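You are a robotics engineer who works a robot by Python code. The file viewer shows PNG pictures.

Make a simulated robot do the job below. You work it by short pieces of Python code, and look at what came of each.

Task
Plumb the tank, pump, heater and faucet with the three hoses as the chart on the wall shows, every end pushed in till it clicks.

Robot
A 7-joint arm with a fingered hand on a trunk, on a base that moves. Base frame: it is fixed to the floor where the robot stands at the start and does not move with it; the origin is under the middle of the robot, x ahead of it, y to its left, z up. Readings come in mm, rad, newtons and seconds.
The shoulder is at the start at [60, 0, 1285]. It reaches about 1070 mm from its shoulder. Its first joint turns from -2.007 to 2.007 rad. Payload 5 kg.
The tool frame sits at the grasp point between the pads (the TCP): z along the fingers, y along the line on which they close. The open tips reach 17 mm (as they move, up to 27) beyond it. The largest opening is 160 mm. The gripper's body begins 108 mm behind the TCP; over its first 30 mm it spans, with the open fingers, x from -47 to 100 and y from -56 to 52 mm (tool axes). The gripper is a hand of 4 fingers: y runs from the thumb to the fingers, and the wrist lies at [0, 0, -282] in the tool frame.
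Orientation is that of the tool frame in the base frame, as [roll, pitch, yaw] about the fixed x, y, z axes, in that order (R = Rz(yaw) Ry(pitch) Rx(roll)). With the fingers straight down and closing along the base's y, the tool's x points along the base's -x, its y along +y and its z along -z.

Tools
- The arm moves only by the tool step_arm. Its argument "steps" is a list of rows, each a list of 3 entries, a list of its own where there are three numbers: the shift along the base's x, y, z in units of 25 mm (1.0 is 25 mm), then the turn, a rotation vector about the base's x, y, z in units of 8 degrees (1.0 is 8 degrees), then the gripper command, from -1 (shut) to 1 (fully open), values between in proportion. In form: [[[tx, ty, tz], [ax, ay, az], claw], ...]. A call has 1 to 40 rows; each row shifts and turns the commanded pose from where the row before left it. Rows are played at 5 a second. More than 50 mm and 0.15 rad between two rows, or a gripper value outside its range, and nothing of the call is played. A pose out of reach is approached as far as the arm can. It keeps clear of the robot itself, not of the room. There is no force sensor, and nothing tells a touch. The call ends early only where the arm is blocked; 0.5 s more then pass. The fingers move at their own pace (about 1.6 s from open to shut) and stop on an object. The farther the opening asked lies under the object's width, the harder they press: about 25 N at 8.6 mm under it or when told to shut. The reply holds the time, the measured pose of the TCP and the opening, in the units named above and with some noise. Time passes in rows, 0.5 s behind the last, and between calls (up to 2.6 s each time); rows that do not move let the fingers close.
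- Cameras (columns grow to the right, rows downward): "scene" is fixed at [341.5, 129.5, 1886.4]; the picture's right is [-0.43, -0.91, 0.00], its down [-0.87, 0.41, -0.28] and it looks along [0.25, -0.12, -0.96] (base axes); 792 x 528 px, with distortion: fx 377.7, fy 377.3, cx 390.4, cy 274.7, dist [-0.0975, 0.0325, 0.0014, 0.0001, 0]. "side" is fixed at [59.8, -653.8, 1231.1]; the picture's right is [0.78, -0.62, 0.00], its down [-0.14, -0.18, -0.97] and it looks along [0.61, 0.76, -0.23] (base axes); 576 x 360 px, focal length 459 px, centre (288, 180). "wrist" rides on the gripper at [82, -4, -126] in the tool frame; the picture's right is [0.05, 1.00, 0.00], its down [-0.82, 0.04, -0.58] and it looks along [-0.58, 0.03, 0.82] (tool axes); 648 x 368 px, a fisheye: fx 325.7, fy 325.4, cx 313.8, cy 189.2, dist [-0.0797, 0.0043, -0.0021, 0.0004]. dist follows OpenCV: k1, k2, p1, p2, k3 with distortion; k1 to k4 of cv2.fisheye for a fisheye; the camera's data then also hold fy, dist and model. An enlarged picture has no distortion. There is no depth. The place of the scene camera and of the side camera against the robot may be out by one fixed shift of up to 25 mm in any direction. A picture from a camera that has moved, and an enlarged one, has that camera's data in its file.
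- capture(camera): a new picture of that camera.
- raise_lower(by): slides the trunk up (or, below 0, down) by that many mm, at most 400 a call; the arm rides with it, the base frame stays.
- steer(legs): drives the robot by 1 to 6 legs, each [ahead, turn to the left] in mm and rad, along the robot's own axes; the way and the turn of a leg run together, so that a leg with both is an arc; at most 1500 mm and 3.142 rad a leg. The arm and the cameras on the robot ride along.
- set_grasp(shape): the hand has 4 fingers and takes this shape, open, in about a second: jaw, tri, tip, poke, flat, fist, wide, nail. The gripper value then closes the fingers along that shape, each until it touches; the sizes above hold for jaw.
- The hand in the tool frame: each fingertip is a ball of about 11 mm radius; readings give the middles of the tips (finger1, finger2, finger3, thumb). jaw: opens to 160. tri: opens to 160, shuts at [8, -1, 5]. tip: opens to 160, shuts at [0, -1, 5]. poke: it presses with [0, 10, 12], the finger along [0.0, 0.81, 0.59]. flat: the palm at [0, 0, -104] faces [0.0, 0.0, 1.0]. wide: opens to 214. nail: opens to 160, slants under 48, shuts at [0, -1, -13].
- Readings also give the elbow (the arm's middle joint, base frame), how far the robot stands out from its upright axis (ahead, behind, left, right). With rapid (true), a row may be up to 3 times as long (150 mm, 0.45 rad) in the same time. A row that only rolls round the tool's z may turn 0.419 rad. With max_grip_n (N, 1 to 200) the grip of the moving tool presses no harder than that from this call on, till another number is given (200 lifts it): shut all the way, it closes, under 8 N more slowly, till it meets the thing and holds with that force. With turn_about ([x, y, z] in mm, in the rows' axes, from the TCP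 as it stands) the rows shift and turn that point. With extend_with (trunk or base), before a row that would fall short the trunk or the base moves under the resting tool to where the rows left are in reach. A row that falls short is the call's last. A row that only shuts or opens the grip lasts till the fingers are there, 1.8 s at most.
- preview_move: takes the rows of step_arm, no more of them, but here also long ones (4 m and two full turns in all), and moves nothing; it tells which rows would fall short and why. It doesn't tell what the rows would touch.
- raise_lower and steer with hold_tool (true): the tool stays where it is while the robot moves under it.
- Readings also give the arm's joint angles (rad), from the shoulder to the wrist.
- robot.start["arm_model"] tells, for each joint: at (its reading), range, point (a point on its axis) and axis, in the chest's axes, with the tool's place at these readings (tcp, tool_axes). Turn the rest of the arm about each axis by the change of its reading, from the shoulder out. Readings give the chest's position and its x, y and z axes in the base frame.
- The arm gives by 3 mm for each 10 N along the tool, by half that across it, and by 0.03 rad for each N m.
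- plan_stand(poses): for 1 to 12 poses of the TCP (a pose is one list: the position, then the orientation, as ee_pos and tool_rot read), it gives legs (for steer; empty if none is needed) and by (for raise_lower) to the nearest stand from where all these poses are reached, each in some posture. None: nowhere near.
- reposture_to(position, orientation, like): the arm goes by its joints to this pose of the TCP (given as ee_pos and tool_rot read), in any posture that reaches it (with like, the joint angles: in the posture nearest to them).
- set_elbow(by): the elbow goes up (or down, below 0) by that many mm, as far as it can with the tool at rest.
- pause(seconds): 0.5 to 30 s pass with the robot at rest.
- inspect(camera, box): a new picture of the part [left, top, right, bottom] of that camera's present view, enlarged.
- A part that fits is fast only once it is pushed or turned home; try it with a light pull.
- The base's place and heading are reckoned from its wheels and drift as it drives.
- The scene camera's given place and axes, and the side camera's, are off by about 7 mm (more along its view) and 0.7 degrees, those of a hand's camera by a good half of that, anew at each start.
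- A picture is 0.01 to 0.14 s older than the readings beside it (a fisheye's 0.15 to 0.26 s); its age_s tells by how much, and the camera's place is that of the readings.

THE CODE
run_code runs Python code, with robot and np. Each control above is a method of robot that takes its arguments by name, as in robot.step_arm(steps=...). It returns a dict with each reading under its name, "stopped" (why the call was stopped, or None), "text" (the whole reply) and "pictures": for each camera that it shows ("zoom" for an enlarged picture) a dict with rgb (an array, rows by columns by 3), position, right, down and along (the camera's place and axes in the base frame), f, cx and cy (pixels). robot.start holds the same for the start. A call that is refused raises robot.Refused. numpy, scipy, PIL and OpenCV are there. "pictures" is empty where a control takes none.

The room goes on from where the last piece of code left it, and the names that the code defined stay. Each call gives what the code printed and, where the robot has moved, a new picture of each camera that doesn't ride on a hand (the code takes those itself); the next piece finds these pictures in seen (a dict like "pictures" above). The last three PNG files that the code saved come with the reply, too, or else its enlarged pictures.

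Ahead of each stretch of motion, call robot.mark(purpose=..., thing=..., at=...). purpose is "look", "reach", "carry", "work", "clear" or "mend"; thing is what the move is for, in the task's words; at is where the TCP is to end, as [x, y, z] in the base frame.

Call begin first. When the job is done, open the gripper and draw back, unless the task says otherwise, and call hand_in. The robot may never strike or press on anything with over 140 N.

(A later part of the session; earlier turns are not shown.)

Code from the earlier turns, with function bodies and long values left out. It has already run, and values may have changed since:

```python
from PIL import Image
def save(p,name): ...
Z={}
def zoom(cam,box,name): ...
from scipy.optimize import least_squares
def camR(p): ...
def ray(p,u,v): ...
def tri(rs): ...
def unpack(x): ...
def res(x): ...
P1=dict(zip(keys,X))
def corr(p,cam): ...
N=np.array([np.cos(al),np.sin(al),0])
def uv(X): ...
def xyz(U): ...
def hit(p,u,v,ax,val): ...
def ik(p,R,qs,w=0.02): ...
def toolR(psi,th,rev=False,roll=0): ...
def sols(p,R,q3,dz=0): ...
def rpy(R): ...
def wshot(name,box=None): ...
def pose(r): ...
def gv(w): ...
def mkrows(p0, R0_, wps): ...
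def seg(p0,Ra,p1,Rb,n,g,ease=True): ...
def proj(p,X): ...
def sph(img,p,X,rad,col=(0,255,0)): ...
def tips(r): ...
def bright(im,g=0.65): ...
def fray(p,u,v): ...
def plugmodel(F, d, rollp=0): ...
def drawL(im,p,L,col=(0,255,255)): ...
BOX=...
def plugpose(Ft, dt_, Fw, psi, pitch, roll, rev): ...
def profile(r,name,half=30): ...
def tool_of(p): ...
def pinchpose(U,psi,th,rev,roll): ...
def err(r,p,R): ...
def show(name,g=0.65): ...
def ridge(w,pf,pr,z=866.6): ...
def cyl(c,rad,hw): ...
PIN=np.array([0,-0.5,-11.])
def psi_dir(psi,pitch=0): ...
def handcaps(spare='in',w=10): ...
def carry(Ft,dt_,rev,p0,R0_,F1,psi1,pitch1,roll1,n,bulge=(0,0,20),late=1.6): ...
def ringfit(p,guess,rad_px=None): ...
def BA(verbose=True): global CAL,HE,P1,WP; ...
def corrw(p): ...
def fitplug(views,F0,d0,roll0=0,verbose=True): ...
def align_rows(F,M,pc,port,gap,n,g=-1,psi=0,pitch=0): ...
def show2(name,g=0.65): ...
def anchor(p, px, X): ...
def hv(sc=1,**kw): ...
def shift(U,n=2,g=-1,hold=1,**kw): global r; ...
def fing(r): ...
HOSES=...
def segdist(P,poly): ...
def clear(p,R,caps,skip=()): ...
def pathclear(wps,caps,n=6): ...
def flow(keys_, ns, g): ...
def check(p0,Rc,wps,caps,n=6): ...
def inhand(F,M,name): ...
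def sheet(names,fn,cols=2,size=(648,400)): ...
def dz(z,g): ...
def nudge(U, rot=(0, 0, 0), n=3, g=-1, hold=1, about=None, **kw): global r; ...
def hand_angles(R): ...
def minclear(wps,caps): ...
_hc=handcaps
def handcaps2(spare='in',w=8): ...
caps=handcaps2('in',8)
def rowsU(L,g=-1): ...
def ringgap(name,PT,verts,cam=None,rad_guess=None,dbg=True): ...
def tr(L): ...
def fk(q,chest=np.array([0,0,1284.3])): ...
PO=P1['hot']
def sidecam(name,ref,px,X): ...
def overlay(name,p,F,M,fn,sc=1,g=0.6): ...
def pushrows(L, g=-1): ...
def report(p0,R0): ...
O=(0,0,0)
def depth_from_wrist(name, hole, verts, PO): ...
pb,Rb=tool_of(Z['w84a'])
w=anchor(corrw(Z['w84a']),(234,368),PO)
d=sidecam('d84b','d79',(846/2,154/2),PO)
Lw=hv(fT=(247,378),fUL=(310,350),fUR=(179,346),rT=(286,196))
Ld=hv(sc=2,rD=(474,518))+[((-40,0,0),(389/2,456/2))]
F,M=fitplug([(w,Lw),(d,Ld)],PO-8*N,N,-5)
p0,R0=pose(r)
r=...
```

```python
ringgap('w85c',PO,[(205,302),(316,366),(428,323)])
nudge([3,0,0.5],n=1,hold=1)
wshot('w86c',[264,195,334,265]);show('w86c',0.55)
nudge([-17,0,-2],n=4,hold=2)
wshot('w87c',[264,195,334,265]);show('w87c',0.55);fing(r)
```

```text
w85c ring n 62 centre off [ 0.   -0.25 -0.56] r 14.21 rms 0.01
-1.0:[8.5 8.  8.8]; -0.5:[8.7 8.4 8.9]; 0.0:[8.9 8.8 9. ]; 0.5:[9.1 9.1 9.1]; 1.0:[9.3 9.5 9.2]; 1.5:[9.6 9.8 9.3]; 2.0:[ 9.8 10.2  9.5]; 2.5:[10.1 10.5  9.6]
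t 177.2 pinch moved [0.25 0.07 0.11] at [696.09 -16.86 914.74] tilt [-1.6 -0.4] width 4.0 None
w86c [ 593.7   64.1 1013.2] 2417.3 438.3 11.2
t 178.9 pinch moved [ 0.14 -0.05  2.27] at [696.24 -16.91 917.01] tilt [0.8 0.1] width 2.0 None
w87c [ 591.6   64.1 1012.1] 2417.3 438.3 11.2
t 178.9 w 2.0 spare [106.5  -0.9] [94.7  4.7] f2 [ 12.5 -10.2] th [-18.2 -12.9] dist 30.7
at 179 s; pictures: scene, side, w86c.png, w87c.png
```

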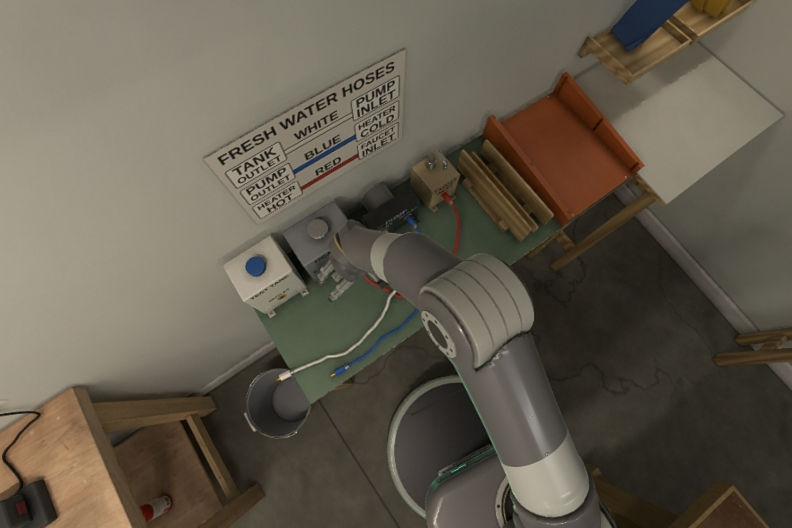

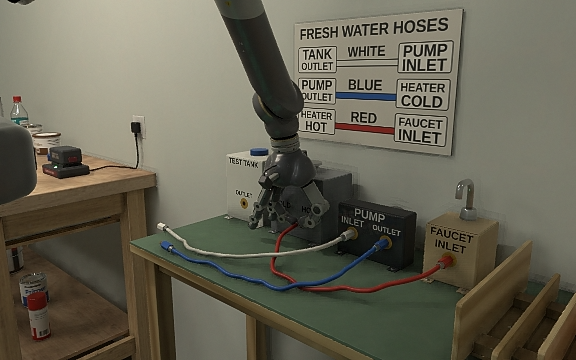

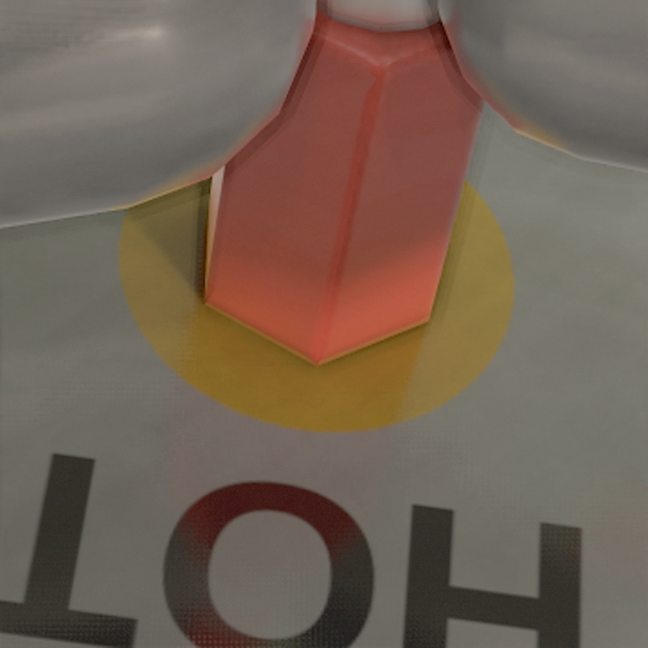

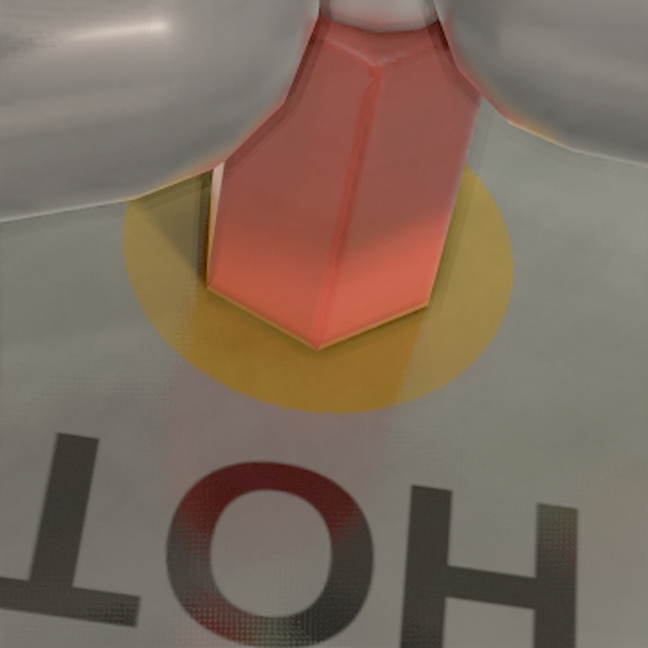

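```python
ringgap('w87c',PO,[(208,286),(317,350),(429,304)])
zoom('side',[146,216,186,241],'dwL');show2('dwL')
zoom('scene',[268,356,316,388],'swL');show('swL')
```

```text
w87c ring n 61 centre off [ 0.   -0.7  -1.82] r 14.32 rms 0.02
-1.0:[8.7 8.5 9. ]; -0.5:[8.9 8.8 9. ]; 0.0:[9.1 9.2 9.1]; 0.5:[9.4 9.5 9.2]; 1.0:[9.6 9.9 9.3]; 1.5:[ 9.8 10.2  9.4]; 2.0:[10.1 10.6  9.6]; 2.5:[10.3 11.   9.7]
dwL (360, 576, 3) 6609.0 2044.8 -518.4
swL (524, 792, 3) 5301.4 1796.6 -1123.0
at 179 s; pictures: dwL.png, swL.png
```

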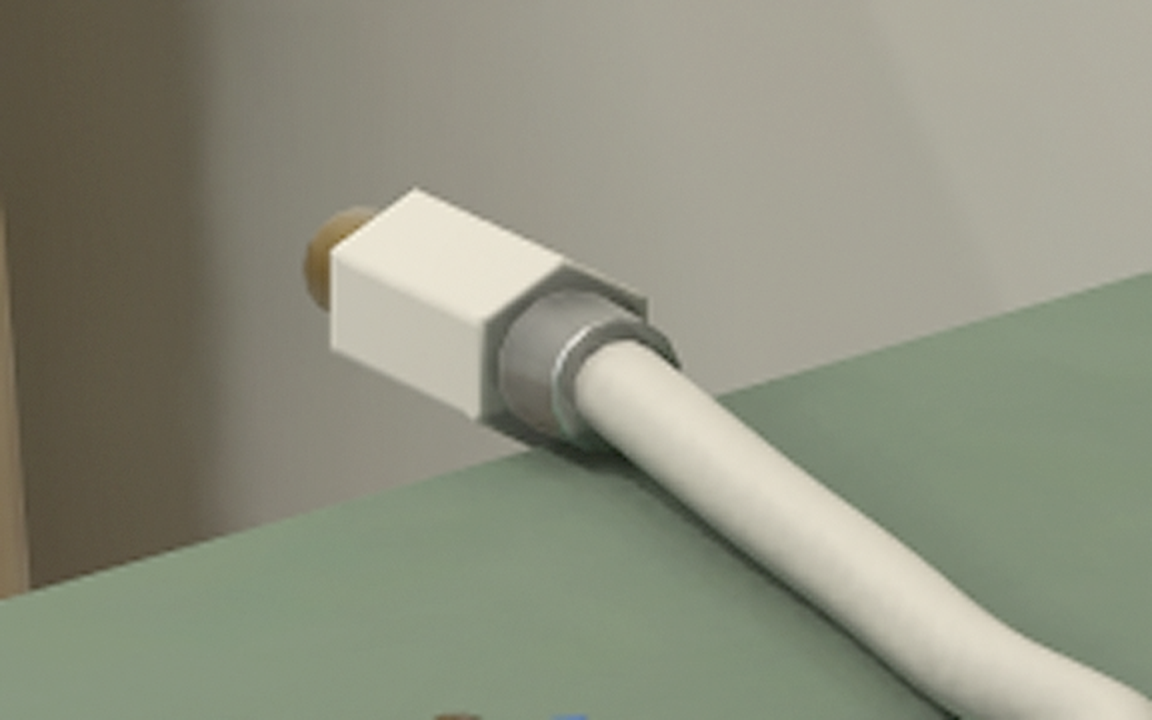

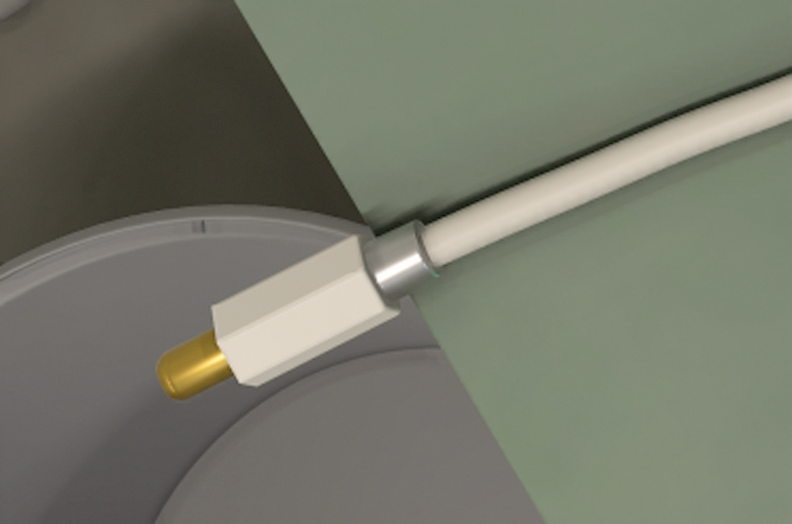

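```python
d=corr(Z['dwL'],'side');s=corr(Z['swL'],'scene')
Ld=hv(sc=2,fT=(415,187),fUL=(331,251),fDL=(331,347),rT=(565,261),rUL=(483,322),rDL=(478,419),rUR=(648,299))
Ls=hv(fT=(216,336),fUR=(213,305),fUL=(239,383),rT=(367,268),rUR=(362,235),rUL=(388,308))
wF,wM=fitplug([(d,Ld),(s,Ls)],xyz((558,320,864)),psi_dir(83))
dd=uv(wM[:,0]);psi=np.degrees(np.arctan2(dd[1],dd[0]));U=uv(wF-25*wM[:,0]);print(U,psi)
HOSES['red']=np.array([[733,-17,907],[693,-17,906],[630,-28,893],[570,-60,875],[535,-120,863],[540,-190,862],[581,-276,878],[621,-321,895],[693,-348,906]],float)
p0,R0=pose(r)
k1=(p0+xyz((-24,0,26)),R0)
k2=pinchpose((610,130,945),45,5,False,0)
k3=pinchpose((U[0],U[1],897),psi,0,False,1)
wps=flow([(p0,R0),k1,k2,k3],[3,7,9],gv(27))
rows=check(p0,R0,wps,handcaps2('out',27),7)
pv=robot.preview_move(steps=rows)['text'];print(pv)
if minclear(wps,handcaps2('out',27))>5 and pv.startswith('every'):
    robot.mark(purpose='clear',thing='red hose plug in heater hot port',at=k1[0].tolist())
    r=robot.step_arm(steps=[[[0,0,0],[0,0,0],gv(27)]]+rows[:2],max_grip_n=10);fing(r)
    robot.mark(purpose='reach',thing='white hose, left plug',at=pinchpose((U[0],U[1],870),psi,0,False,1)[0].tolist())
    r=robot.step_arm(steps=rows[2:]+[[[0,0,0],[0,0,0],gv(27)]]*2);err(r,*k3);fing(r);print(r['joint angles'])
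    zoom('side',[230,190,380,284],'d88');show2('d88')
    zoom('side',[130,200,210,250],'d88b');show2('d88b')
    wshot('w88a',[234,124,394,244]);show('w88a')
```

```text
F [559.12 319.88 862.91] tip [561.16 333.72 862.41] psi 81.6 pitch -2.1 roll 4.6 res [-0.5 -0.2 -0.8 -0.3 -0.7  0.4 -0.8 -0.3 -1.3  0.1 -0.8  0.9 -0.3 -0.   0.4  0.1 -0.  -1.2  0.4 -1.  -0.4 -0.9 -0.7 -1.6 -0.1 -0.6]
[555.49 295.16 863.82] 81.63159448298553
f2/red 15.4 @0; thumb/red 18.1 @0; spare-30/heater 19.8 @0; thumb/white 23.2 @18; f2/white 23.6 @18; spare-30/tank 24.2 @0; thumb/heater 25.6 @0
19 rows, max turn 0.095, max shift 29.0
every row is in reach
fingertips at the last pose, as now bent (base frame): [[390.0, 347.0, 889.0], [485.0, 378.0, 896.0], [401.0, 407.0, 883.0], [515.0, 378.0, 899.0]]
t 180.6 w 27.8 spare [123.8 -15.1] [125.3 -15.1] f2 [ 23.4 -10.5] th [-26.1 -14. ] dist 49.5
err [-4.65 -0.66 -2.21] [-0.97  0.28  0.25] chest tilt [0.1 0. ] width 27.8
t 184.5 w 27.8 spare [123.8 -15.1] [125.3 -15.1] f2 [ 23.4 -10.5] th [-26.1 -14. ] dist 49.5
[-0.38, 1.014, 0.443, 1.623, -0.813, 0.77, -2.215]
d88 (360, 576, 3) 1757.7 222.9 -38.3
d88b (360, 576, 3) 3304.5 1137.6 -144.0
w88a [ 506.6  296.1 1008.9] 1264.5 323.0 345.6
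at 184 s; pictures: scene, side, d88.png, d88b.png, w88a.png
```

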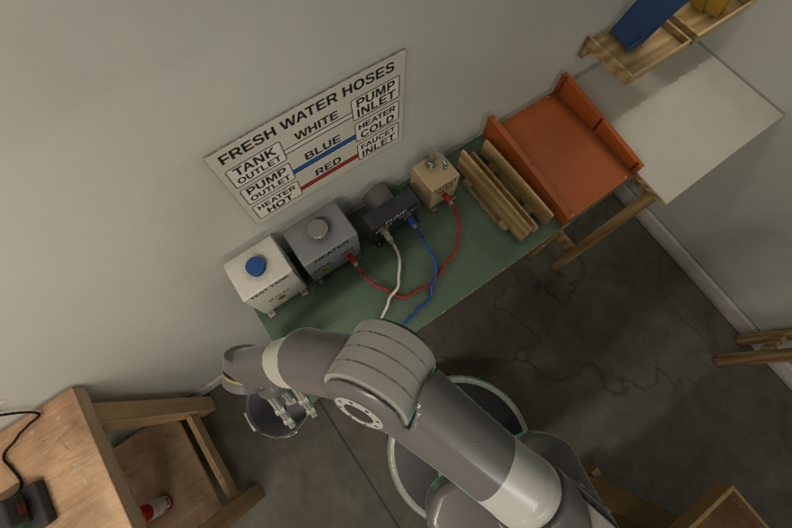

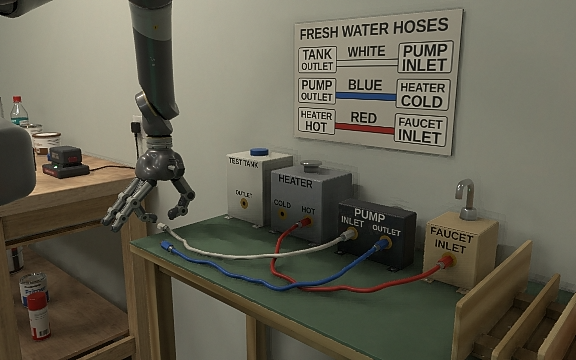

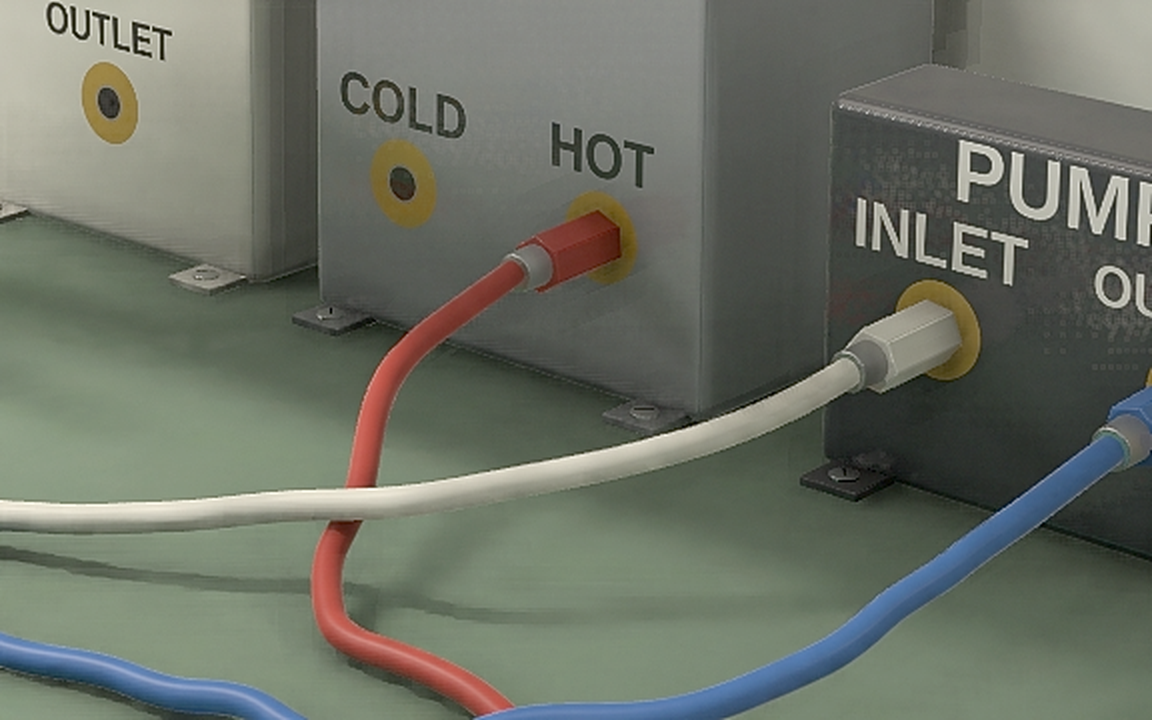

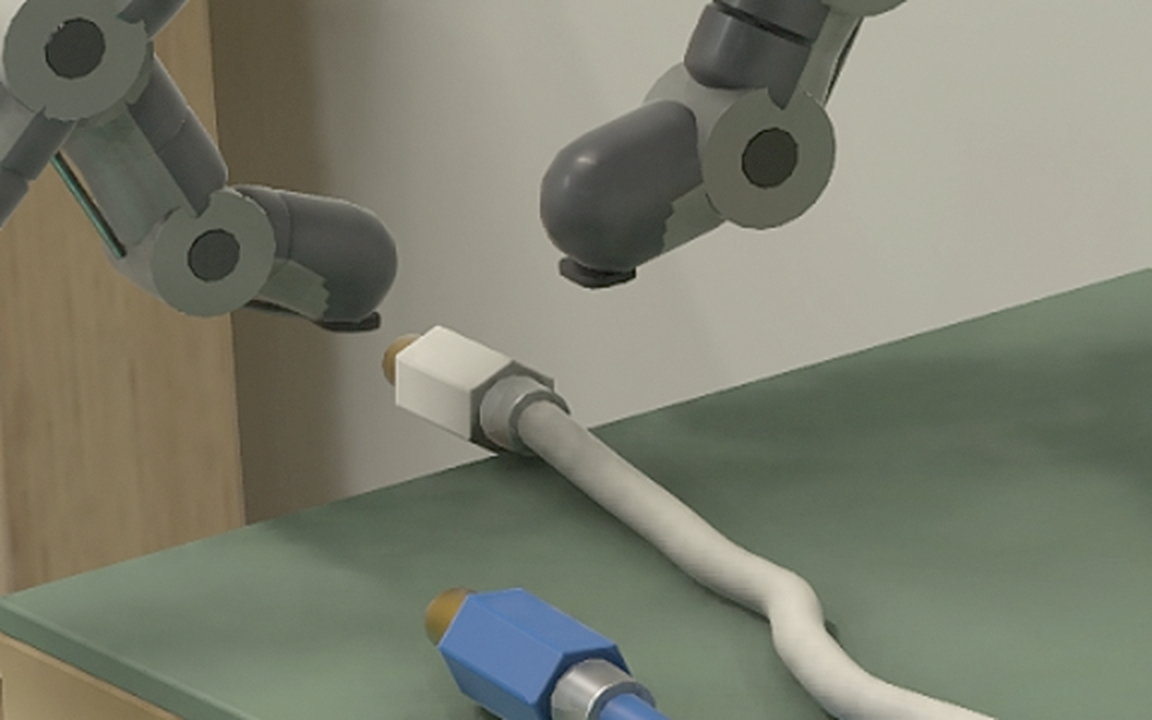

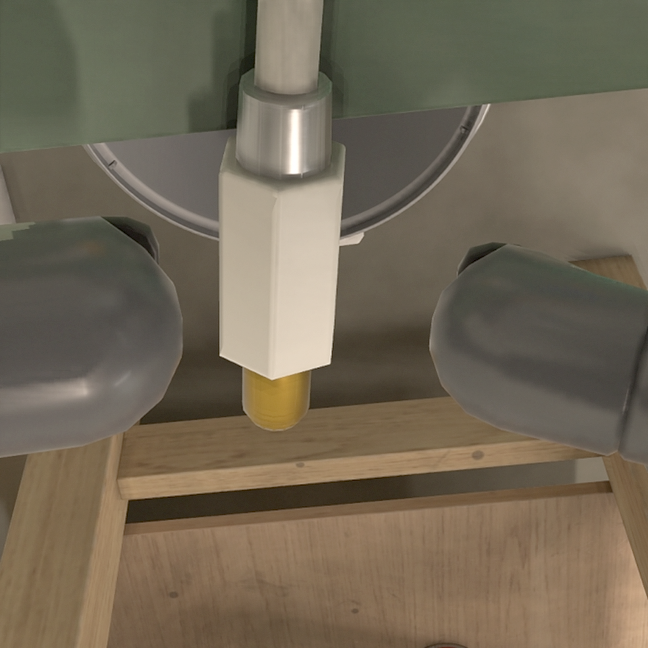

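```python
w=corrw(Z['w88a']);d=corr(Z['d88b'],'side')
Lw=hv(fT=(273,379),fUL=(331,363),fUR=(220,356),rT=(277,191))
Ld=hv(sc=2,fT=(438,326),fUL=(396,358),fDL=(396,405),rT=(513,362),rUL=(472,393),rDL=(470,441),rUR=(554,381))
wF,wM=fitplug([(w,Lw),(d,Ld)],wF,wM[:,0],4)
a_,b_=ridge(w,(273,379),(277,193),z=863.5)
dd=(a_-b_);dd/=np.linalg.norm(dd);psi=np.degrees(np.arctan2(dd[1],dd[0]));U=(a_+b_)/2-9.5*dd;print(U,uv(wF-25*wM[:,0]))
p0,R0=pose(r)
k=pinchpose((U[0],U[1],871.5),psi,-1,False,0)
wps=seg(p0,R0,*k,4,gv(27))+[(k[0],k[1],gv(27))]*2
rows=check(p0,R0,wps,handcaps2('out',27))
r=robot.step_arm(steps=rows);err(r,*k);fing(r);print([np.round(uv(t),1) for t in tips(r)])
zoom('side',[136,210,200,250],'d89');show2('d89')
wshot('w89a',[234,124,394,244]);show('w89a')
```

```text
F [557.83 316.42 863.48] tip [559.81 330.26 862.8 ] psi 81.9 pitch -2.8 roll 5.9 res [ 0.1  0.3  0.5  0.3  0.  -0.1  0.3  0.2  0.4 -0.1  0.  -0.3 -0.   0.6  0.3 -0.4 -0.4 -0.2 -0.1  0.7  0.8  0.1]
front [558.87 316.25] rear [555.03 287.83] len 28.7 psi 82.3
[555.67 292.63 872.74] [554.3  291.7  864.69]
thumb/table 2.4 @3; f2/table 6.1 @3; f2/white 7.1 @3; thumb/white 9.0 @3; spare+30/table 20.3 @3; spare-30/table 46.5 @3
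6 rows, max turn 0.008, max shift 7.2
err [-0.43  0.26 -0.6 ] [ 6.75  1.69 -3.4 ] chest tilt [0.  0.2] width 27.8
t 185.7 w 27.8 spare [123.8 -15.1] [125.3 -15.1] f2 [ 23.4 -10.5] th [-26.1 -14. ] dist 49.5
[array([428.1, 280.5, 875.6]), array([531.6, 295.9, 870.5]), array([434.8, 340.1, 875. ]), array([580.7, 289.9, 873.8])]
d89 (360, 576, 3) 4130.6 1368.0 -270.0
w89a [509.  297.7 987.1] 1264.5 323.0 345.6
at 186 s; pictures: scene, side, d89.png, w89a.png
```

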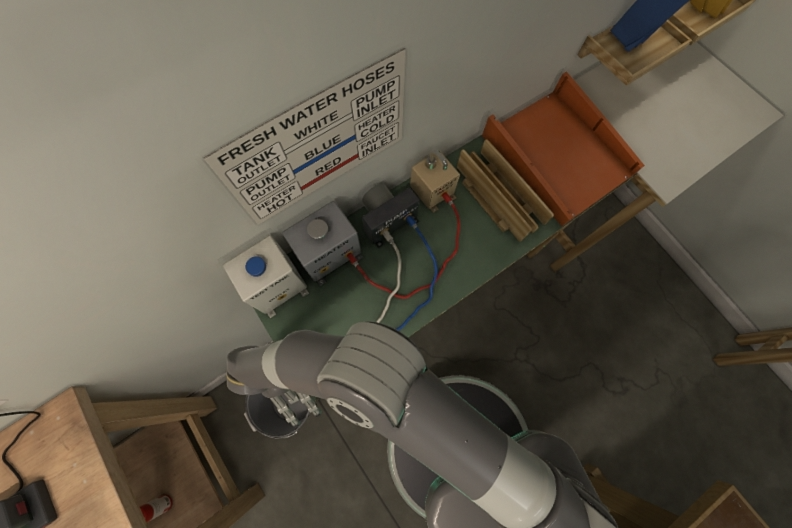

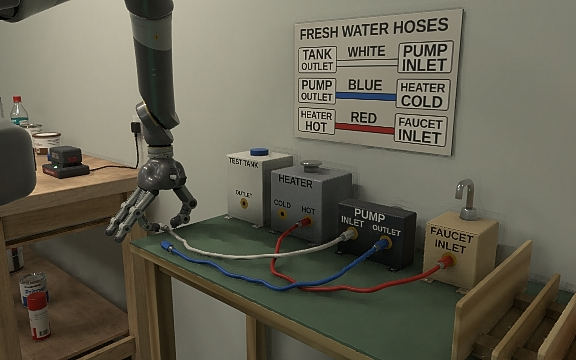

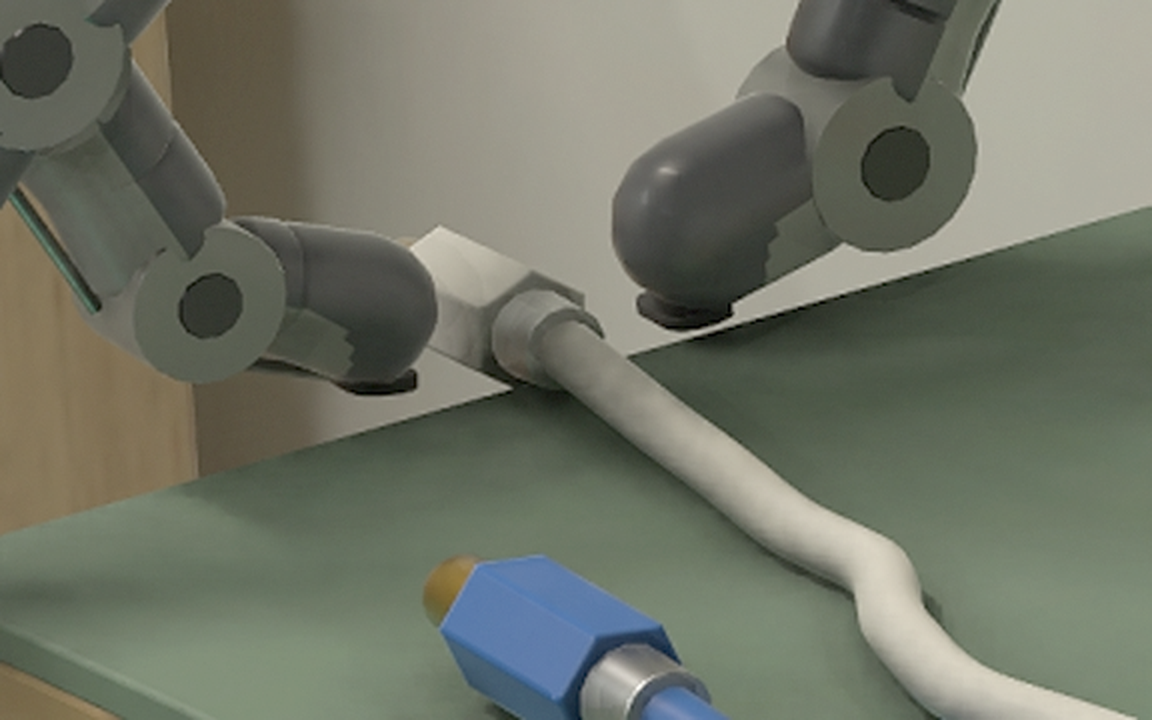

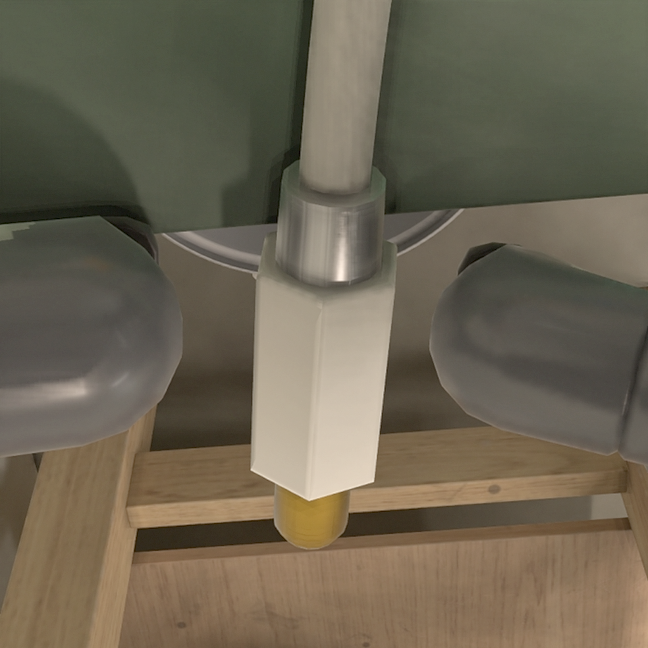

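```python
p0,R0=pose(r);adj=R0[:,1]*2.0+R0[:,0]*0.7;adj[2]=-1.3
robot.mark(purpose='carry',thing='white hose, left plug',at=xyz((695,200,907)).tolist())
r=robot.step_arm(steps=[[(adj/25).tolist(),[0,0,0],gv(27)]]+[dz(z,-1) for z in(0.2,0.2,0.3,0.3,2,4,6,8,8,6)],max_grip_n=10);fing(r);print(uv(r['ee_pos']))
zoom('side',[136,198,200,238],'d90');show2('d90')
wshot('w90a',[234,124,394,244]);show('w90a')
```

```text
t 189.0 w 7.0 spare [95.1  4.6] [95.6  3.2] f2 [ 13.2 -12. ] th [-17.7 -14.4] dist 30.9
[553.74 292.92 896.2 ]
d90 (360, 576, 3) 4130.6 1368.0 -162.0
w90a [ 507.3  295.7 1022. ] 1264.5 323.0 345.6
at 189 s; pictures: scene, side, d90.png, w90a.png
```

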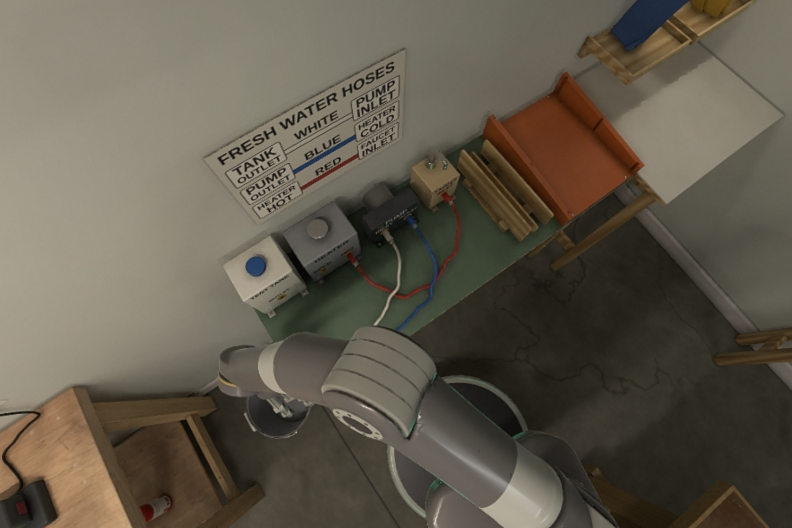

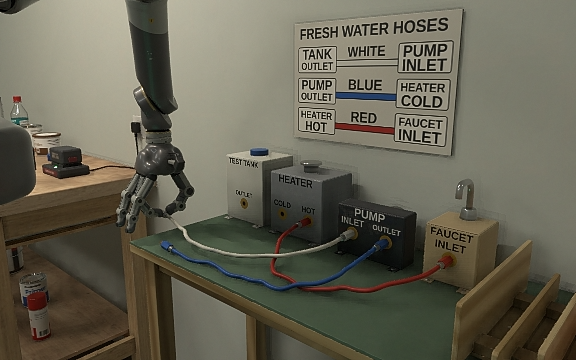

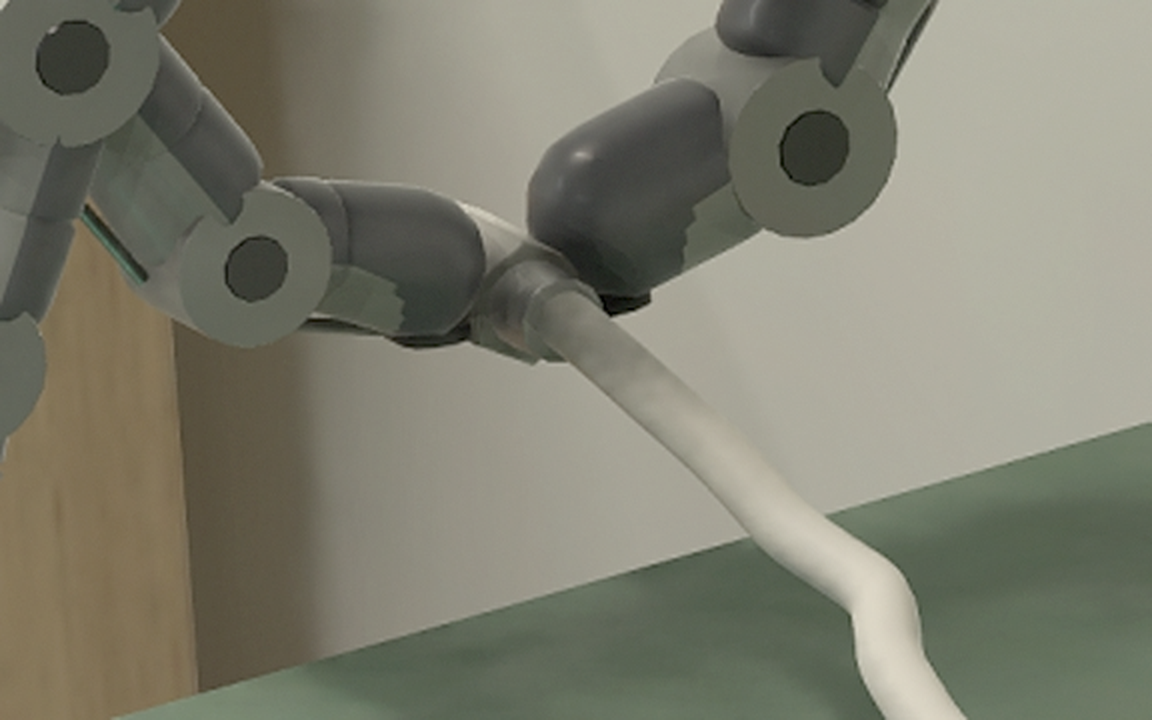

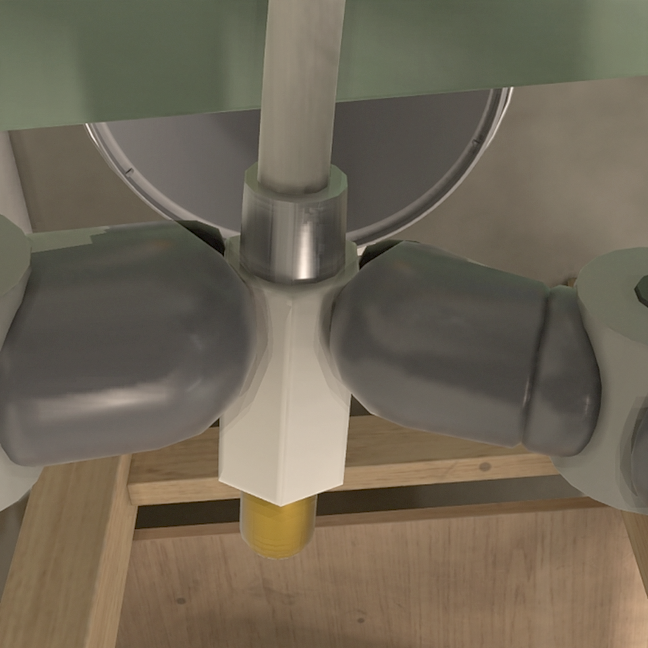

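```python
zoom('side',[222,190,270,220],'dTk');show2('dTk',0.9)
zoom('side',[258,200,306,230],'dCo');show2('dCo',0.7)
print(ringfit(Z['dTk'],(260,160)),ringfit(Z['dCo'],(290,168)))
Ft=np.array([-25.3,-1.8,-3.2]);dt_=np.array([-1,0.0,-0.03]);dt_/=np.linalg.norm(dt_)
PO=P1['tank'];port=uv(PO);p0,R0=pose(r);HW=HOSES.pop('white')
for psi,pitch,roll in[(0,9,0),(0,11,0),(4,9,0),(4,9,-5),(4,9,5),(4,11,0),(6,8,0),(2,10,-10)]:
    for depth in(8,):
        dirn=uv(psi_dir(psi,pitch));Fw=port+np.array([depth,0,0])-14*dirn
        p,R=plugpose(Ft,dt_,xyz(Fw),psi,pitch,roll,False)
        print(psi,pitch,roll,depth,end=': ');pathclear([(p,R,-1)],caps,5)
dA=corr(Z['dA'],'side');print('tank top corners',hit(dA,318/2,50/2,0,733),hit(dA,436/2,70/2,0,733),'heater',hit(dA,466/2,102/2,0,733))
```

```text
dTk (360, 576, 3) 5507.5 792.0 -120.0
dCo (360, 576, 3) 5507.5 360.0 -240.0
[('outer', array([266.3, 162.1]), array([ 83., 129.])), ('hole', array([264.6, 161.9]), array([39.3, 59. ]))] [('outer', array([294.4, 168.1]), array([ 97.6, 140.6])), ('hole', array([292.7, 168.2]), array([45.2, 63.5]))]
0 9 0 8: fin/tank -8.4 @0; palm/tank -4.3 @0; spare-30/tank -3.5 @0; fin/tcap 5.8 @0; wrist/tank 15.9 @0
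0 11 0 8: fin/tank -8.5 @0; spare-30/tank -1.4 @0; palm/tank -0.1 @0; fin/tcap 10.3 @0; thumb/tank 16.8 @0
4 9 0 8: fin/tank -8.4 @0; palm/tank -6.2 @0; spare-30/tank 0.6 @0; fin/tcap 5.4 @0; thumb/tank 13.7 @0
4 9 -5 8: fin/tank -8.4 @0; palm/tank -4.9 @0; spare-30/tank 0.9 @0; fin/tcap 6.2 @0; thumb/tank 14.3 @0
4 9 5 8: fin/tank -9.4 @0; palm/tank -7.5 @0; spare-30/tank 0.7 @0; fin/tcap 4.5 @0; thumb/tank 13.1 @0
4 11 0 8: fin/tank -8.5 @0; palm/tank -2.1 @0; spare-30/tank 2.6 @0; fin/tcap 9.8 @0; thumb/tank 13.9 @0
6 8 0 8: palm/tank -9.3 @0; fin/tank -8.5 @0; spare-30/tank 1.7 @0; fin/tcap 3.0 @0; thumb/tank 12.1 @0
2 10 -10 8: fin/tank -9.3 @0; palm/tank -1.8 @0; spare-30/tank 0.7 @0; spare+30/table 5.6 @0; fin/tcap 8.5 @0
tank top corners [ 733.    263.38 1026.04] [ 733.    128.49 1026.72] heater [ 733.     97.7  1006.85]
at 189 s; pictures: dTk.png, dCo.png
```

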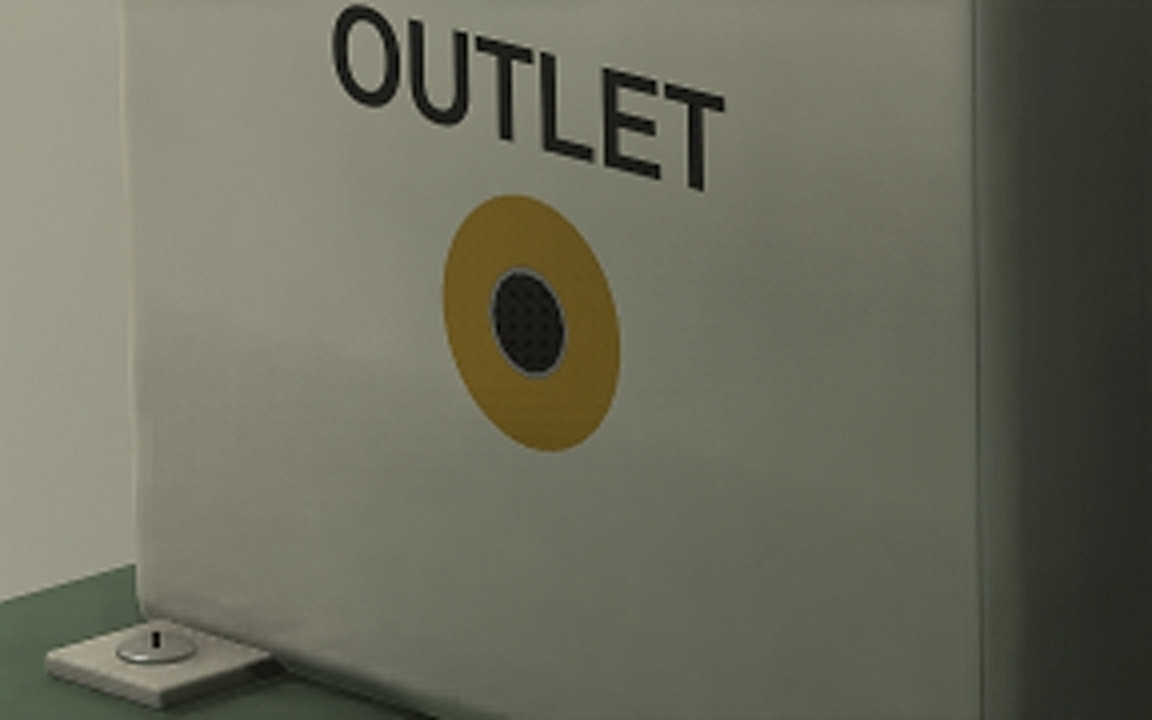

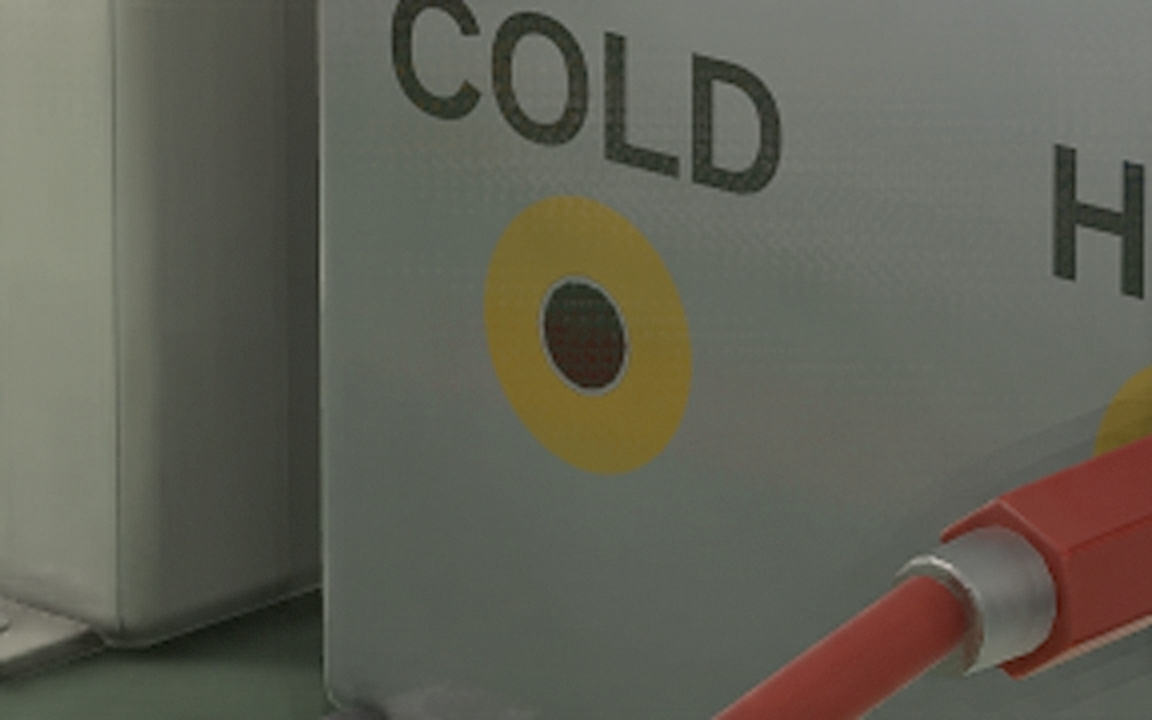

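```python
Image.fromarray(bright(Z['dA']['rgb'],0.55)[115:190,365:445]).resize((800,750),Image.LANCZOS).save('f1.png')
Image.fromarray(bright(Z['d60b']['rgb'],0.55)[115:235,280:380]).resize((700,840),Image.LANCZOS).save('f2.png')
```

```text
at 189 s; pictures: f1.png, f2.png
```

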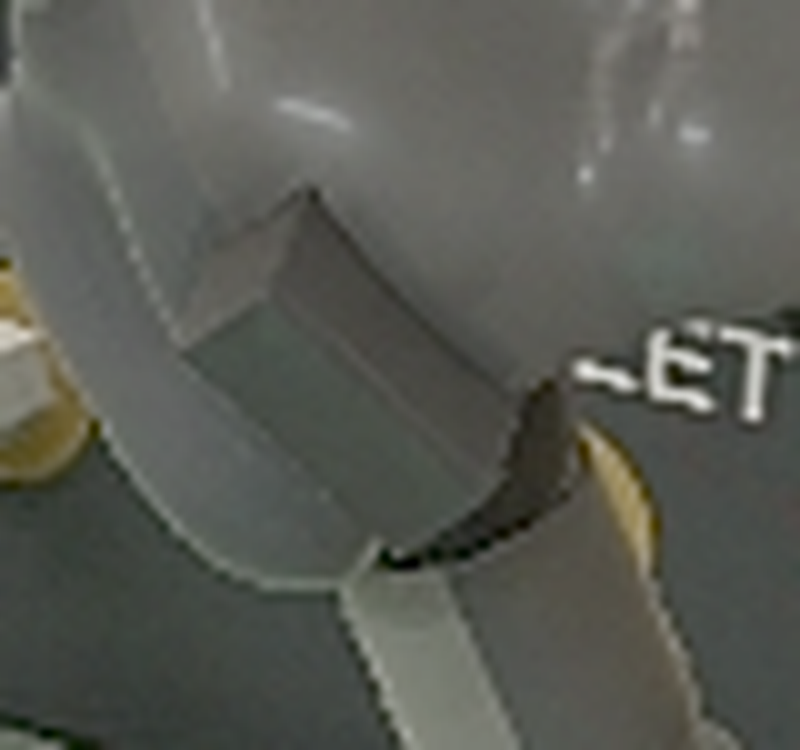

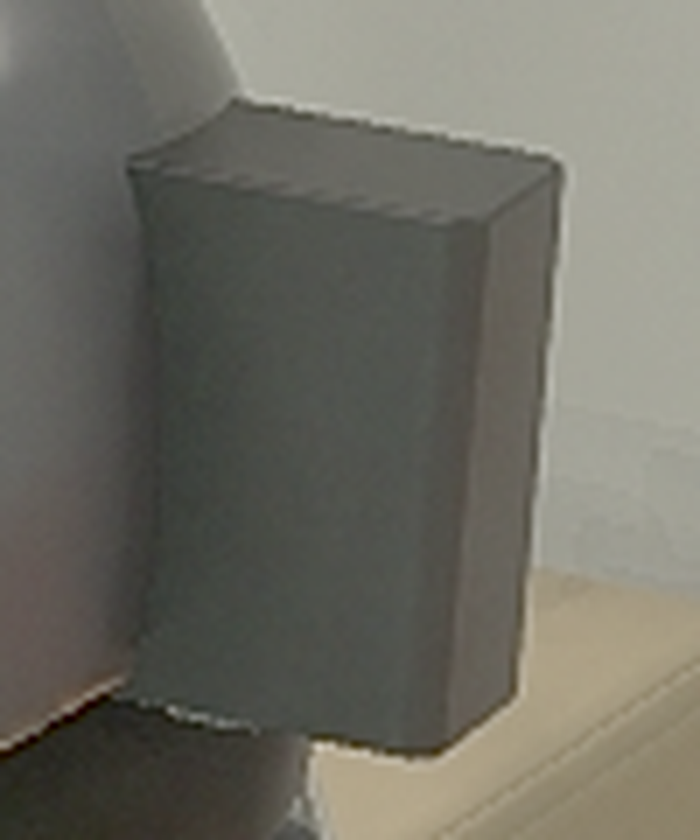

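```python
cA=corr(Z['dA'],'side');cB=corr(Z['d60b'],'side');pA,RA=tool_of(Z['wA']);pB,RB=tool_of(Z['w60a'])
FIN=[]
for a,b in[((383,149.5),(347.9,146.7)),((392,144.2),(360.4,138.6)),((413.5,163),(353.9,215)),((403.5,169.5),(342.9,222.4))]:
    s=least_squares(lambda x:np.r_[proj(cA,pA+RA@x)-a,(proj(cB,pB+RB@x)-b)/2],[-60,0,-130]);print(np.round(s.x,1),np.round(s.fun,1));FIN.append(s.x)
for psi,pitch,roll in[(0,9,0),(2,10,0),(2,12,0)]:
    dirn=uv(psi_dir(psi,pitch));Fw=port+np.array([8,0,0])-14*dirn
    p,R=plugpose(Ft,dt_,xyz(Fw),psi,pitch,roll,False)
    print(psi,pitch,[np.round(uv(p+R@x),1) for x in(FIN[2],FIN[3],FIN[2]+[20,0,0],np.array([-47,30,-112]),np.array([-47,30,-125]))])
```

```text
[ -66.2   -3.2 -152.2] [ 0.4  0.8 -0.2 -0.7]
[ -66.5    8.9 -151.9] [ 0.2  0.3 -0.1 -0.3]
[ -66.2    8.8 -122.4] [ 0.7  1.6 -0.4 -1.3]
[ -66.8   -4.1 -123.2] [ 0.5  1.3 -0.3 -1. ]
0 9 [array([ 753.2,  210.2, 1028.3]), array([ 753.8,  197.2, 1029.2]), array([ 733.4,  210.2, 1025.8]), array([ 735.5,  231.4, 1015.6]), array([ 733.9,  231.4, 1028.5])]
2 10 [array([ 750.7,  210.5, 1028.5]), array([ 751.7,  197.6, 1029.4]), array([ 731. ,  209.8, 1025.6]), array([ 732.5,  231.1, 1015.4]), array([ 730.7,  231. , 1028.3])]
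2 12 [array([ 746.5,  210.4, 1028.8]), array([ 747.4,  197.4, 1029.7]), array([ 726.8,  209.7, 1025.2]), array([ 728.7,  230.9, 1015.1]), array([ 726.4,  230.8, 1027.9])]
at 189 s; pictures: none, as the robot has not moved
```

```python
def handcaps2(spare='in',w=8): return [c for c in _hc(spare,w) if c[0]!='back']+[('fin',(-40,2,-128.5),(-61,2,-128.5),6),('fin',(-61,2,-128.5),(-61,2,-147),6)]
caps=handcaps2('in',8);BOX['tank']=((733,850),(127,263),(857,1027))
psi,pitch,roll=2,10.5,0
F1=port+np.array([-18,0,0])-14*uv(psi_dir(psi,pitch))
wps=carry(Ft,dt_,False,p0,R0,F1,psi,pitch,roll,17,bulge=(8,12,5),late=1.0)
rows=check(p0,R0,wps,caps,6)
pv=robot.preview_move(steps=rows)['text'];print(pv)
if minclear(wps,caps)>5 and pv.startswith('every'):
    r=robot.step_arm(steps=rows+[[[0,0,0],[0,0,0],-1]]*3,max_grip_n=18);err(r,*wps[-1][:2]);fing(r)
    zoom('side',[214,192,262,222],'d91b');show2('d91b',0.6)
    wshot('w91a',[244,150,384,290]);show('w91a')
```

```text
fin/tank 10.6 @16; spare+30/table 21.7 @16; palm/tank 24.9 @16; spare-30/tank 26.5 @16; spare-30/table 31.0 @16; thumb/table 38.4 @0
17 rows, max turn 0.109, max shift 11.8
every row is in reach
fingertips at the last pose, as now bent (base frame): [[590.0, 391.0, 889.0], [632.0, 316.0, 910.0], [648.0, 402.0, 898.0], [638.0, 285.0, 912.0]]
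err [-0.67 -0.34 -0.71] [-2.72  4.17  2.69] chest tilt [0.1 0.3] width 6.2
t 193.0 w 6.2 spare [95.1  4.6] [95.2  5.7] f2 [ 13.2 -12. ] th [-17.7 -14.4] dist 30.9
d91b (360, 576, 3) 5507.5 888.0 -144.0
w91a [ 539.9  281.1 1007.5] 1417.8 322.9 177.8
at 193 s; pictures: scene, side, d91b.png, w91a.png
```

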